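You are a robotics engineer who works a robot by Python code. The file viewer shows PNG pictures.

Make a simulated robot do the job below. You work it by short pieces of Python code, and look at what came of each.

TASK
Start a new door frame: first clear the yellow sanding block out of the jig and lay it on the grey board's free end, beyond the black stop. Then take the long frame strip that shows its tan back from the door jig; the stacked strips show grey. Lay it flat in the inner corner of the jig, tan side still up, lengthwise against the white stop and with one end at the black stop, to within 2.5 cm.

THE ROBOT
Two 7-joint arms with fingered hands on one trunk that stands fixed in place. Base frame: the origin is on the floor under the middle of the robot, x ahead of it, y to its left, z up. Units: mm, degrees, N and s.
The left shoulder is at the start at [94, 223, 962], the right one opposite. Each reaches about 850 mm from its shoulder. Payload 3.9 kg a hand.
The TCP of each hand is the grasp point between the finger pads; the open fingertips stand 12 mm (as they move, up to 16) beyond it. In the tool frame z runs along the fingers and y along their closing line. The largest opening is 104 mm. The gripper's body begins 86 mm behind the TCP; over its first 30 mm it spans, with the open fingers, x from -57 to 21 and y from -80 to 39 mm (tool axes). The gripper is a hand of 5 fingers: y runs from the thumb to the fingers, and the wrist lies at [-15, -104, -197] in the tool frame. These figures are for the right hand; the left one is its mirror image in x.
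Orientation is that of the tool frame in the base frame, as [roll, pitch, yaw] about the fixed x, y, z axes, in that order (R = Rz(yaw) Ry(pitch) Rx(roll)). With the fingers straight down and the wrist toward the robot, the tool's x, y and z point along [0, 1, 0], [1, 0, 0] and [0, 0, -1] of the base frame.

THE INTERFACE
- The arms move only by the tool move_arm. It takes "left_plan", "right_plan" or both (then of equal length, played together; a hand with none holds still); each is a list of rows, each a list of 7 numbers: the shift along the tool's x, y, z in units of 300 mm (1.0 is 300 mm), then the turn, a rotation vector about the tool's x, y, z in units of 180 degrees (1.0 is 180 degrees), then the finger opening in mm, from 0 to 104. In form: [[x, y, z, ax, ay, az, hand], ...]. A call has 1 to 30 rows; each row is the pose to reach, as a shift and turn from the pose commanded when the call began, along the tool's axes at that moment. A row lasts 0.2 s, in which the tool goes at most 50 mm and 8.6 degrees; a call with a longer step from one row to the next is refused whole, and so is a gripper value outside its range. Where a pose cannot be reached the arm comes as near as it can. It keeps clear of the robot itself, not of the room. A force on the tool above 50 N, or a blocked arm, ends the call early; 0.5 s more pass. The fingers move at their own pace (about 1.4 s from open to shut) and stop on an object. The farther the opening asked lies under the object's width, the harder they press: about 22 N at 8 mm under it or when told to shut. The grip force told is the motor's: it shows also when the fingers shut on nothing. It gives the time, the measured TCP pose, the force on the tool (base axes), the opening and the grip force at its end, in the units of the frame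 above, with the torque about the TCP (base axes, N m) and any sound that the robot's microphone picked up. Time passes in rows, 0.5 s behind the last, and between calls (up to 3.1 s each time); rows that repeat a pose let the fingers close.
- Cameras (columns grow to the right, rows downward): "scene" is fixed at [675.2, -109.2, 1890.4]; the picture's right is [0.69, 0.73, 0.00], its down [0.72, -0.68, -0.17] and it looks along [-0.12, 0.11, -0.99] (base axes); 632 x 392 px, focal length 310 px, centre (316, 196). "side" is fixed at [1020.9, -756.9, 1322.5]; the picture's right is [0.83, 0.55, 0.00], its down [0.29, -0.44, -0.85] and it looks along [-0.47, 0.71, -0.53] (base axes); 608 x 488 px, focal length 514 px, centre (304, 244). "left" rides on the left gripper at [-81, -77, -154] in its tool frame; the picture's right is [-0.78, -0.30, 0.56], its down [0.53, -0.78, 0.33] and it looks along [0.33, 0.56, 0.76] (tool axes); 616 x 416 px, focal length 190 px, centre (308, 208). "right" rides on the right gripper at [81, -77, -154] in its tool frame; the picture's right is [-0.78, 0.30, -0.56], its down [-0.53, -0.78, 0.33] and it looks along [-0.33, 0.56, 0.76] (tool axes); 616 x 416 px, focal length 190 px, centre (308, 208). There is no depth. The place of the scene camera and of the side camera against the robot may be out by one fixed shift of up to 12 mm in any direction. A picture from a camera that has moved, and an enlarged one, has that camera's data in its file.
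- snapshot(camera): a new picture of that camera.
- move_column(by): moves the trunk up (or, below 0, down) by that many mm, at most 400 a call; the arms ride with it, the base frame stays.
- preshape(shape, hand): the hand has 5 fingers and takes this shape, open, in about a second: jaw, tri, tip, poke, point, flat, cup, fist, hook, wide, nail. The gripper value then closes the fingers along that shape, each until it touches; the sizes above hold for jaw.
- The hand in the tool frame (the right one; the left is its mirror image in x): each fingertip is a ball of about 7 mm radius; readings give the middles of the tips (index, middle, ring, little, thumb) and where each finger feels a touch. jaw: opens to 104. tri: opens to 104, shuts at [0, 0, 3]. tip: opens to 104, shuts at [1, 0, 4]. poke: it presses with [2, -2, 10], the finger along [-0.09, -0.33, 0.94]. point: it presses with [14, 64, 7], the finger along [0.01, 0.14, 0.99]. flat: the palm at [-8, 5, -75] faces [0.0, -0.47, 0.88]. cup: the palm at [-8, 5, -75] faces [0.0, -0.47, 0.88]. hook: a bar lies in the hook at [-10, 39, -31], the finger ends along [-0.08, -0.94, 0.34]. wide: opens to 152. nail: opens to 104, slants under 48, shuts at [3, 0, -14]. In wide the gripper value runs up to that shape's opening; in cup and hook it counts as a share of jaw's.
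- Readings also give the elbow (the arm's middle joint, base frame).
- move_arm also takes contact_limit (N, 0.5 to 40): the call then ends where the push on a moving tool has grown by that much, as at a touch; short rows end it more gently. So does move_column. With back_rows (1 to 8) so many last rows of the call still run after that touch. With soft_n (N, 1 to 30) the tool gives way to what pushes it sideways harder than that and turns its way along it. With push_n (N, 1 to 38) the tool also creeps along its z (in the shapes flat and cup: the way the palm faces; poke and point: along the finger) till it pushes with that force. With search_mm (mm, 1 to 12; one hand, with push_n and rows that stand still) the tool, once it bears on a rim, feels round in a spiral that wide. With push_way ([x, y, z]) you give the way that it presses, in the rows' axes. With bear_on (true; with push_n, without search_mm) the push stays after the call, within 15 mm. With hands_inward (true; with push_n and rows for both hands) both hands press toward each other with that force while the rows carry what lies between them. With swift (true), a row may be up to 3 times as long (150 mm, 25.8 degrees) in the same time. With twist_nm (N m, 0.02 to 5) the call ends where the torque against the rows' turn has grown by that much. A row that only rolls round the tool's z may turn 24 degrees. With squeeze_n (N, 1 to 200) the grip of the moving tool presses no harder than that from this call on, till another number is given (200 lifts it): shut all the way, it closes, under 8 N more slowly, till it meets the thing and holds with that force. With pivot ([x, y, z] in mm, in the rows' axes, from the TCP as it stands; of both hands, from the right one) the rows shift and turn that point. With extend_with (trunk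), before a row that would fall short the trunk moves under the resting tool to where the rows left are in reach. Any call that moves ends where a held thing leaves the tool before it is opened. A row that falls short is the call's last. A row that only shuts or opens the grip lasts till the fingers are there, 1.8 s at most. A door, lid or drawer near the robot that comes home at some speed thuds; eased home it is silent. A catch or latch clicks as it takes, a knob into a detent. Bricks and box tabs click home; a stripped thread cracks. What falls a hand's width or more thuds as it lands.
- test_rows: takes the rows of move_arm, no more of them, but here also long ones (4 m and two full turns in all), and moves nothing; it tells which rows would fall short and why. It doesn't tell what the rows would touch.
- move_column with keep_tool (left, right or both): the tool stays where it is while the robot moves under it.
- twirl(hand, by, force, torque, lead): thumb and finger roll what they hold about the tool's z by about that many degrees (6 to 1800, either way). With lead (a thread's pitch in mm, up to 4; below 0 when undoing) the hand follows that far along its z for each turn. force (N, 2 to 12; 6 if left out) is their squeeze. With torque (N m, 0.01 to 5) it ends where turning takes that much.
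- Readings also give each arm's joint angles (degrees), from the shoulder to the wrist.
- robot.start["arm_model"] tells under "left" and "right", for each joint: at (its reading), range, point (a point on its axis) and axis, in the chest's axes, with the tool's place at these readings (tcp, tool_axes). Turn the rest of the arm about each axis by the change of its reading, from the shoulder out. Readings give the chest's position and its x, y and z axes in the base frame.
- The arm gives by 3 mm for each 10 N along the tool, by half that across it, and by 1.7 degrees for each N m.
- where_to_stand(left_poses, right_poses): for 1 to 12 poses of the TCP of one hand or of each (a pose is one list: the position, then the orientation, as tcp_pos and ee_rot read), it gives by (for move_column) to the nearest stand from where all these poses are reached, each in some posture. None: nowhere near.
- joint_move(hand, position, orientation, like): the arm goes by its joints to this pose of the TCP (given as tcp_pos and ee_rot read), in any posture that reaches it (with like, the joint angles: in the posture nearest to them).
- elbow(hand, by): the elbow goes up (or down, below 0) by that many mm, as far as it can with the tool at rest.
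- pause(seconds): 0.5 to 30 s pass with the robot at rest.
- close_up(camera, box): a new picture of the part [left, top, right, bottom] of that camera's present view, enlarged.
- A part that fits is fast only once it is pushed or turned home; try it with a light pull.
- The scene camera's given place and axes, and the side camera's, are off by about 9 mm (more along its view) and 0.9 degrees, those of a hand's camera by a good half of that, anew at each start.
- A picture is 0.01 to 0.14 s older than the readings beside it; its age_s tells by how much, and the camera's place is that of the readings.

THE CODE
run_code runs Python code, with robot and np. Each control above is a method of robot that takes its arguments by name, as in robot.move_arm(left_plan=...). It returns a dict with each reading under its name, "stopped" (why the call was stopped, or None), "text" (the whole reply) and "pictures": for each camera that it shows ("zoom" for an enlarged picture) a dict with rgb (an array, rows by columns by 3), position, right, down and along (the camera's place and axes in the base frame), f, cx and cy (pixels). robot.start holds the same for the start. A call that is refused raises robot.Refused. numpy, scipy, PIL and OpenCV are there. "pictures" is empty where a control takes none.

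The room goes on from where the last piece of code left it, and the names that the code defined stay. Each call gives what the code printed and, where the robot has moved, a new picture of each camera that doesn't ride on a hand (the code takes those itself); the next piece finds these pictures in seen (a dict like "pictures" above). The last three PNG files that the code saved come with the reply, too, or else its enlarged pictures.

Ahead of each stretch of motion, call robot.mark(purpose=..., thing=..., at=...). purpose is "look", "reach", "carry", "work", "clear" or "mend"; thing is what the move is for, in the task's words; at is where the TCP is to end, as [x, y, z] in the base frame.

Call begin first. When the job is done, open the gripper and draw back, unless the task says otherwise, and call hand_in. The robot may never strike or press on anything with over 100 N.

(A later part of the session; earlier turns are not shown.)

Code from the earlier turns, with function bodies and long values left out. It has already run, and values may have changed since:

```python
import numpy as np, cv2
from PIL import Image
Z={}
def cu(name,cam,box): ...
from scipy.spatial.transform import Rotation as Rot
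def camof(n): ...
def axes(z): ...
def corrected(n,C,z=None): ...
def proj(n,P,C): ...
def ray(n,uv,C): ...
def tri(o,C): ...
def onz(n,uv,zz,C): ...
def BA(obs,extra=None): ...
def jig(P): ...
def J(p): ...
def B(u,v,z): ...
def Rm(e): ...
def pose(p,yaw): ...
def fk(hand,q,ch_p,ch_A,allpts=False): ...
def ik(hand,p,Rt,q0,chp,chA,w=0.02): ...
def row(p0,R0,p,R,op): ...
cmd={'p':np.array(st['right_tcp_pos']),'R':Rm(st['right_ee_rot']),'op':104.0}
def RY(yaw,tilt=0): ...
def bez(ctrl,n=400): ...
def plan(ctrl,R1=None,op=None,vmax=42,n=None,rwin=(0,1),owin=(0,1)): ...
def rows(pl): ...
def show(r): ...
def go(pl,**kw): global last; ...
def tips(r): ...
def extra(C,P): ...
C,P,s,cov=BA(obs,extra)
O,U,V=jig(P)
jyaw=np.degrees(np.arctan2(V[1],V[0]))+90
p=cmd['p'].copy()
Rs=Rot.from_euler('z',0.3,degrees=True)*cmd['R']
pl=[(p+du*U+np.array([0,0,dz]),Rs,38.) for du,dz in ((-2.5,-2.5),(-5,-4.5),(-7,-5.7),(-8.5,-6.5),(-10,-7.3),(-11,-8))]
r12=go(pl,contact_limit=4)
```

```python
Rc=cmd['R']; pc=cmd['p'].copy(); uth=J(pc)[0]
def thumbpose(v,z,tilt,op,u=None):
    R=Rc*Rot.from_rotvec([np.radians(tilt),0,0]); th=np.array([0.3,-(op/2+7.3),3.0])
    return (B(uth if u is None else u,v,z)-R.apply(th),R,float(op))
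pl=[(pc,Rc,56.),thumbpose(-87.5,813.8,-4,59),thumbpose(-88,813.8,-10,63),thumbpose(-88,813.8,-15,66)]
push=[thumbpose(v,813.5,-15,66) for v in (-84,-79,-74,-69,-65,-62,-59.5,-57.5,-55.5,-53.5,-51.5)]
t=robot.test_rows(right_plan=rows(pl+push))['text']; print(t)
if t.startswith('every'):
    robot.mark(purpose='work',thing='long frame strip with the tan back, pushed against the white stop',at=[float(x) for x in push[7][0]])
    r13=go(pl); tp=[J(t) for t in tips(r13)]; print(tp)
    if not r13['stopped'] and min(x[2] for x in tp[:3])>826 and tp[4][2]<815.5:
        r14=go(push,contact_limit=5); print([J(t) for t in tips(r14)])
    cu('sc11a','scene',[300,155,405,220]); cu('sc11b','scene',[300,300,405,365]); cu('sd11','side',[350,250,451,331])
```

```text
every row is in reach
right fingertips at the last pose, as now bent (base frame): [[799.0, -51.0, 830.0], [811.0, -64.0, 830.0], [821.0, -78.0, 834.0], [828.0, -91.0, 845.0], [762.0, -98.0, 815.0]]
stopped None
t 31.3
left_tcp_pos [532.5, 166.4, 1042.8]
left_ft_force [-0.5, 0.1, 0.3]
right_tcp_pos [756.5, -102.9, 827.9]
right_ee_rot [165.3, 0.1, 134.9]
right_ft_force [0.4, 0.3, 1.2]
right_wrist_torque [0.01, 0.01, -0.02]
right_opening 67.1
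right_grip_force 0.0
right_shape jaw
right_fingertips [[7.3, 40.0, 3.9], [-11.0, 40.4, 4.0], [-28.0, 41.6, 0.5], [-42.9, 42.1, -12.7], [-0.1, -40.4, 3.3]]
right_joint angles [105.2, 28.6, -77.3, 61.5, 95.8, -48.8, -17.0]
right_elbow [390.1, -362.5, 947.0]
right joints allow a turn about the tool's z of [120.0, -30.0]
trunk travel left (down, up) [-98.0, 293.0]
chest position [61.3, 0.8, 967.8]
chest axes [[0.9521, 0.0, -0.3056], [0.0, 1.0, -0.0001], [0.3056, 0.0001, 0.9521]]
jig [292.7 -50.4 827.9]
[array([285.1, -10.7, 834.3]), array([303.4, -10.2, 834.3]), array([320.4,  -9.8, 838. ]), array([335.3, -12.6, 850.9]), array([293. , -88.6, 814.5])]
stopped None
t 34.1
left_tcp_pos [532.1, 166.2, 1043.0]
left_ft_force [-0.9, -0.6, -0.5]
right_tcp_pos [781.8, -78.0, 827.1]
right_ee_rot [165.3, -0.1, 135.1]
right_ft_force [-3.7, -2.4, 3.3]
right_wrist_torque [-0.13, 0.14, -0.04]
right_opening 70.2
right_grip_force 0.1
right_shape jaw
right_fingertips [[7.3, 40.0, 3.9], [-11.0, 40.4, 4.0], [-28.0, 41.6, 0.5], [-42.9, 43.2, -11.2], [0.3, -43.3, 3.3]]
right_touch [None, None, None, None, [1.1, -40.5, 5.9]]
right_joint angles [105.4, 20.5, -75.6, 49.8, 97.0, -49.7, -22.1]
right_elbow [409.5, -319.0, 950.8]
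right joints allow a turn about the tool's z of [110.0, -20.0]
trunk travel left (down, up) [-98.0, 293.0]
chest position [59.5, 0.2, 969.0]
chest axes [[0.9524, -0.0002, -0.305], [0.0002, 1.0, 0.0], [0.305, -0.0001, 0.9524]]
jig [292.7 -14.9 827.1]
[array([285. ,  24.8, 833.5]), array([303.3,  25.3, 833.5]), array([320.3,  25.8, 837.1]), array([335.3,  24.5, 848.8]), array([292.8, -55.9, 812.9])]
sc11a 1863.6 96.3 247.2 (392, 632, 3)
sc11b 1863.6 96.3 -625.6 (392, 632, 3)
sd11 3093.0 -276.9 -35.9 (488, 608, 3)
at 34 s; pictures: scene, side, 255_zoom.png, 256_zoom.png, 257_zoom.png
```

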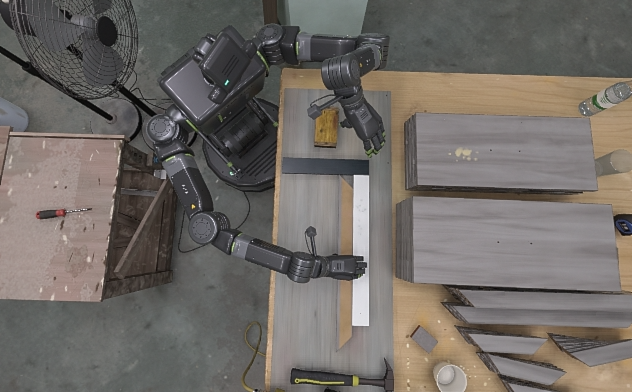

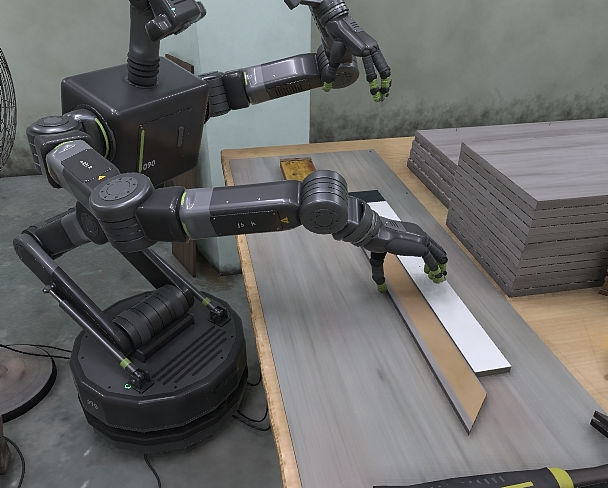

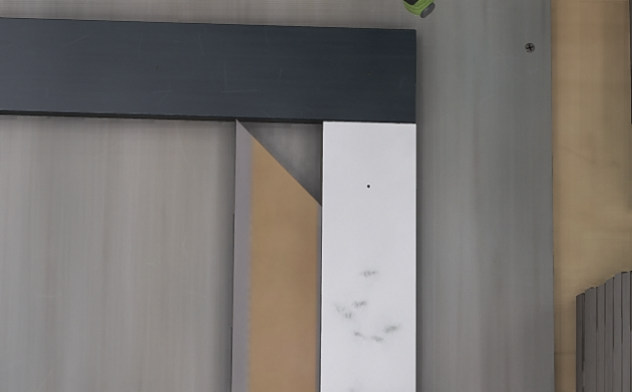

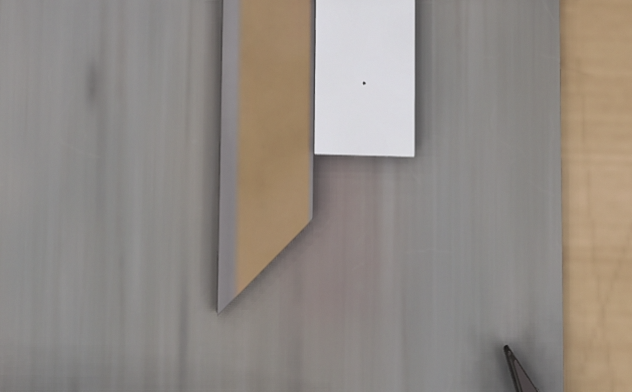

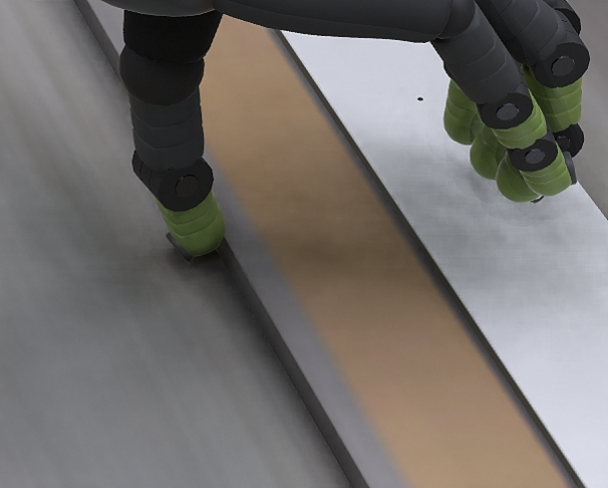

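```python
j0=J(cmd['p'])
end=B(j0[0],-150,945)
pl=plan([B(j0[0],j0[1]-35,j0[2]+8),B(j0[0],-85,900),end],RY(jyaw,-8),104,owin=(0.15,0.9),rwin=(0.2,1),n=8)
t=robot.test_rows(right_plan=rows(pl))['text']; print(t)
if t.startswith('every'):
    robot.mark(purpose='clear',thing='long frame strip with the tan back',at=[float(x) for x in end])
    r15=go(pl)
    cu('sc12a','scene',[270,80,400,215]); cu('sd12b','side',[420,345,531,445]); cu('L12','left',[330,170,484,274])
    a=cu('sc12b','scene',[300,300,405,365]); b=cu('sc12c','scene',[300,155,405,220])
    Image.fromarray(np.hstack([b['rgb'],a['rgb']])).save('ends.png')
    Image.fromarray(Z['sc12a']['rgb']).save('top.png')
    Image.fromarray(np.hstack([Z['sd12b']['rgb'][:416],Z['L12']['rgb']])).save('two.png')
```

```text
every row is in reach
right fingertips at the last pose, as now bent (base frame): [[709.0, -142.0, 946.0], [721.0, -154.0, 946.0], [734.0, -166.0, 950.0], [744.0, -176.0, 962.0], [655.0, -204.0, 935.0]]
stopped None
t 36.2
left_tcp_pos [532.6, 166.1, 1042.8]
left_ft_force [0.1, 0.1, 0.3]
right_tcp_pos [685.3, -173.5, 943.6]
right_ee_rot [172.0, -0.1, 134.7]
right_ft_force [-0.4, 1.2, 0.0]
right_wrist_torque [0.0, -0.01, 0.02]
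right_opening 99.6
right_grip_force 0.1
right_shape jaw
right_fingertips [[6.1, 56.9, 2.9], [-11.0, 59.6, 4.1], [-28.3, 58.5, 0.6], [-42.5, 57.2, -19.5], [0.2, -59.4, 0.9]]
right_joint angles [116.5, 39.0, -72.6, 72.1, 97.6, -69.5, -10.4]
right_elbow [356.1, -415.0, 1006.9]
right joints allow a turn about the tool's z of [150.0, -50.0]
trunk travel left (down, up) [-98.0, 293.0]
chest position [59.9, 0.0, 968.9]
chest axes [[0.9522, 0.0001, -0.3055], [0.0, 1.0, 0.0002], [0.3055, -0.0002, 0.9522]]
jig [ 293.  -150.6  943.6]
sc12a 899.0 260.8 336.8 (392, 632, 3)
sd12b 2507.4 -532.9 -492.9 (488, 608, 3)
L12 760.7 -88.0 152.0 (416, 616, 3)
sc12b 1863.6 96.3 -625.6 (392, 632, 3)
sc12c 1863.6 96.3 247.2 (392, 632, 3)
at 36 s; pictures: scene, side, ends.png, top.png, two.png
```

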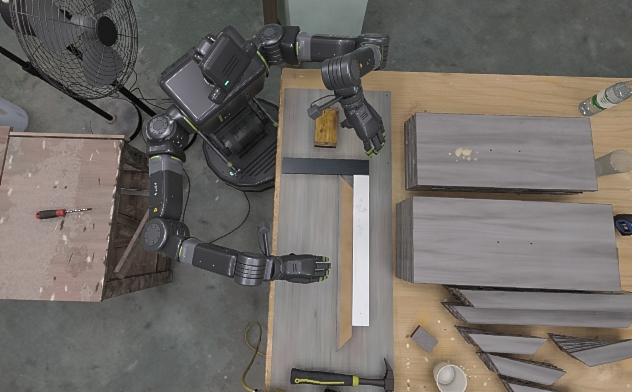

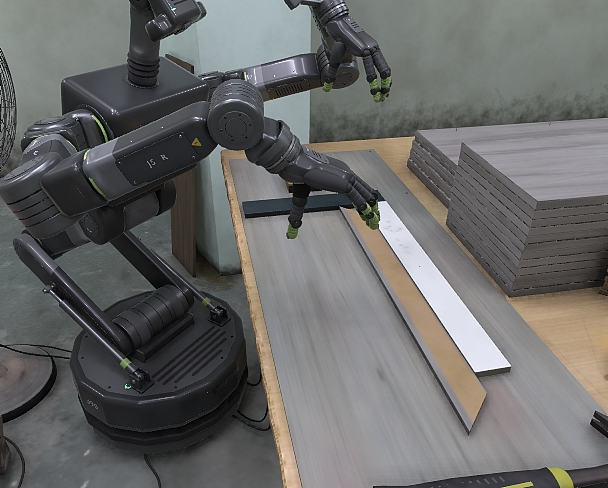

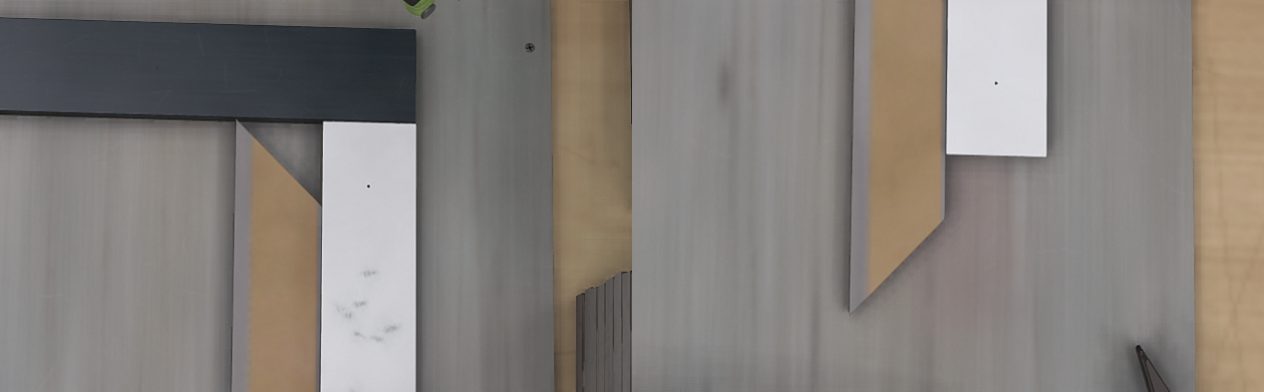

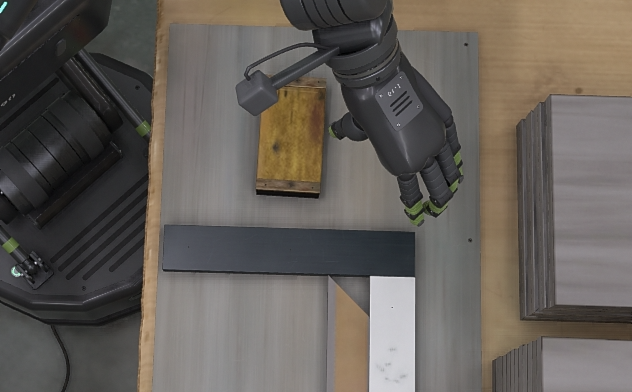

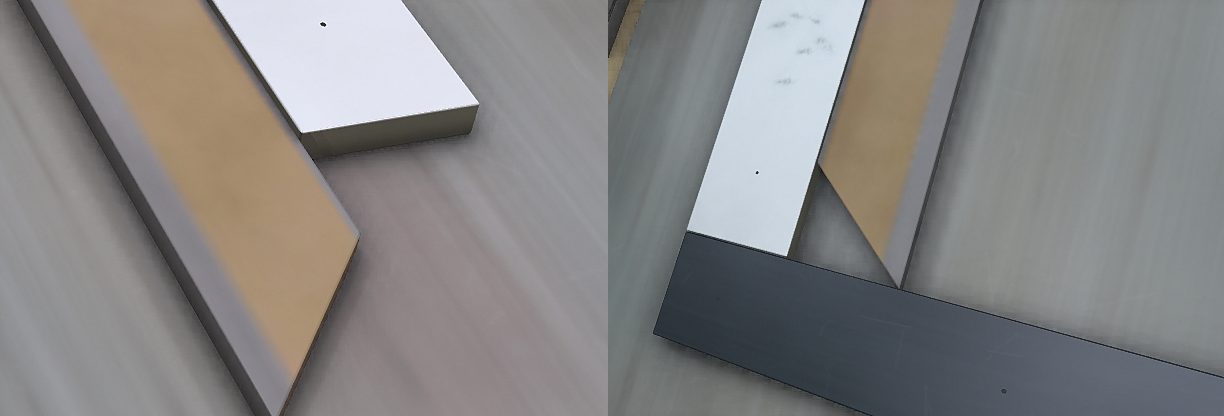

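```python
print('tip',J(tri({'sc12c':(236,120),'L12':(899-608,288)},C)),'near corner',J(tri({'sc12c':(321,206),'L12':(819-608,161)},C)),'far corner',J(tri({'sc12b':(312,219),'sd12b':(359,237)},C)))
print('block corners',[J(onz('sc12a',uv,826,C)) for uv in ((256,190),(320,192),(326,81))])
```

```text
tip [ -1.2 -50.6 810.1] near corner [ 49.7  -0.5 812.9] far corner [540.5  -0.7 812.2]
block corners [array([-102.1, -142.5,  826. ]), array([-101.6,  -64. ,  826. ]), array([-245.9,  -59.2,  826. ])]
at 36 s; pictures: none, as the robot has not moved
```

Request:
hand_in()

```text
Handed in.
```

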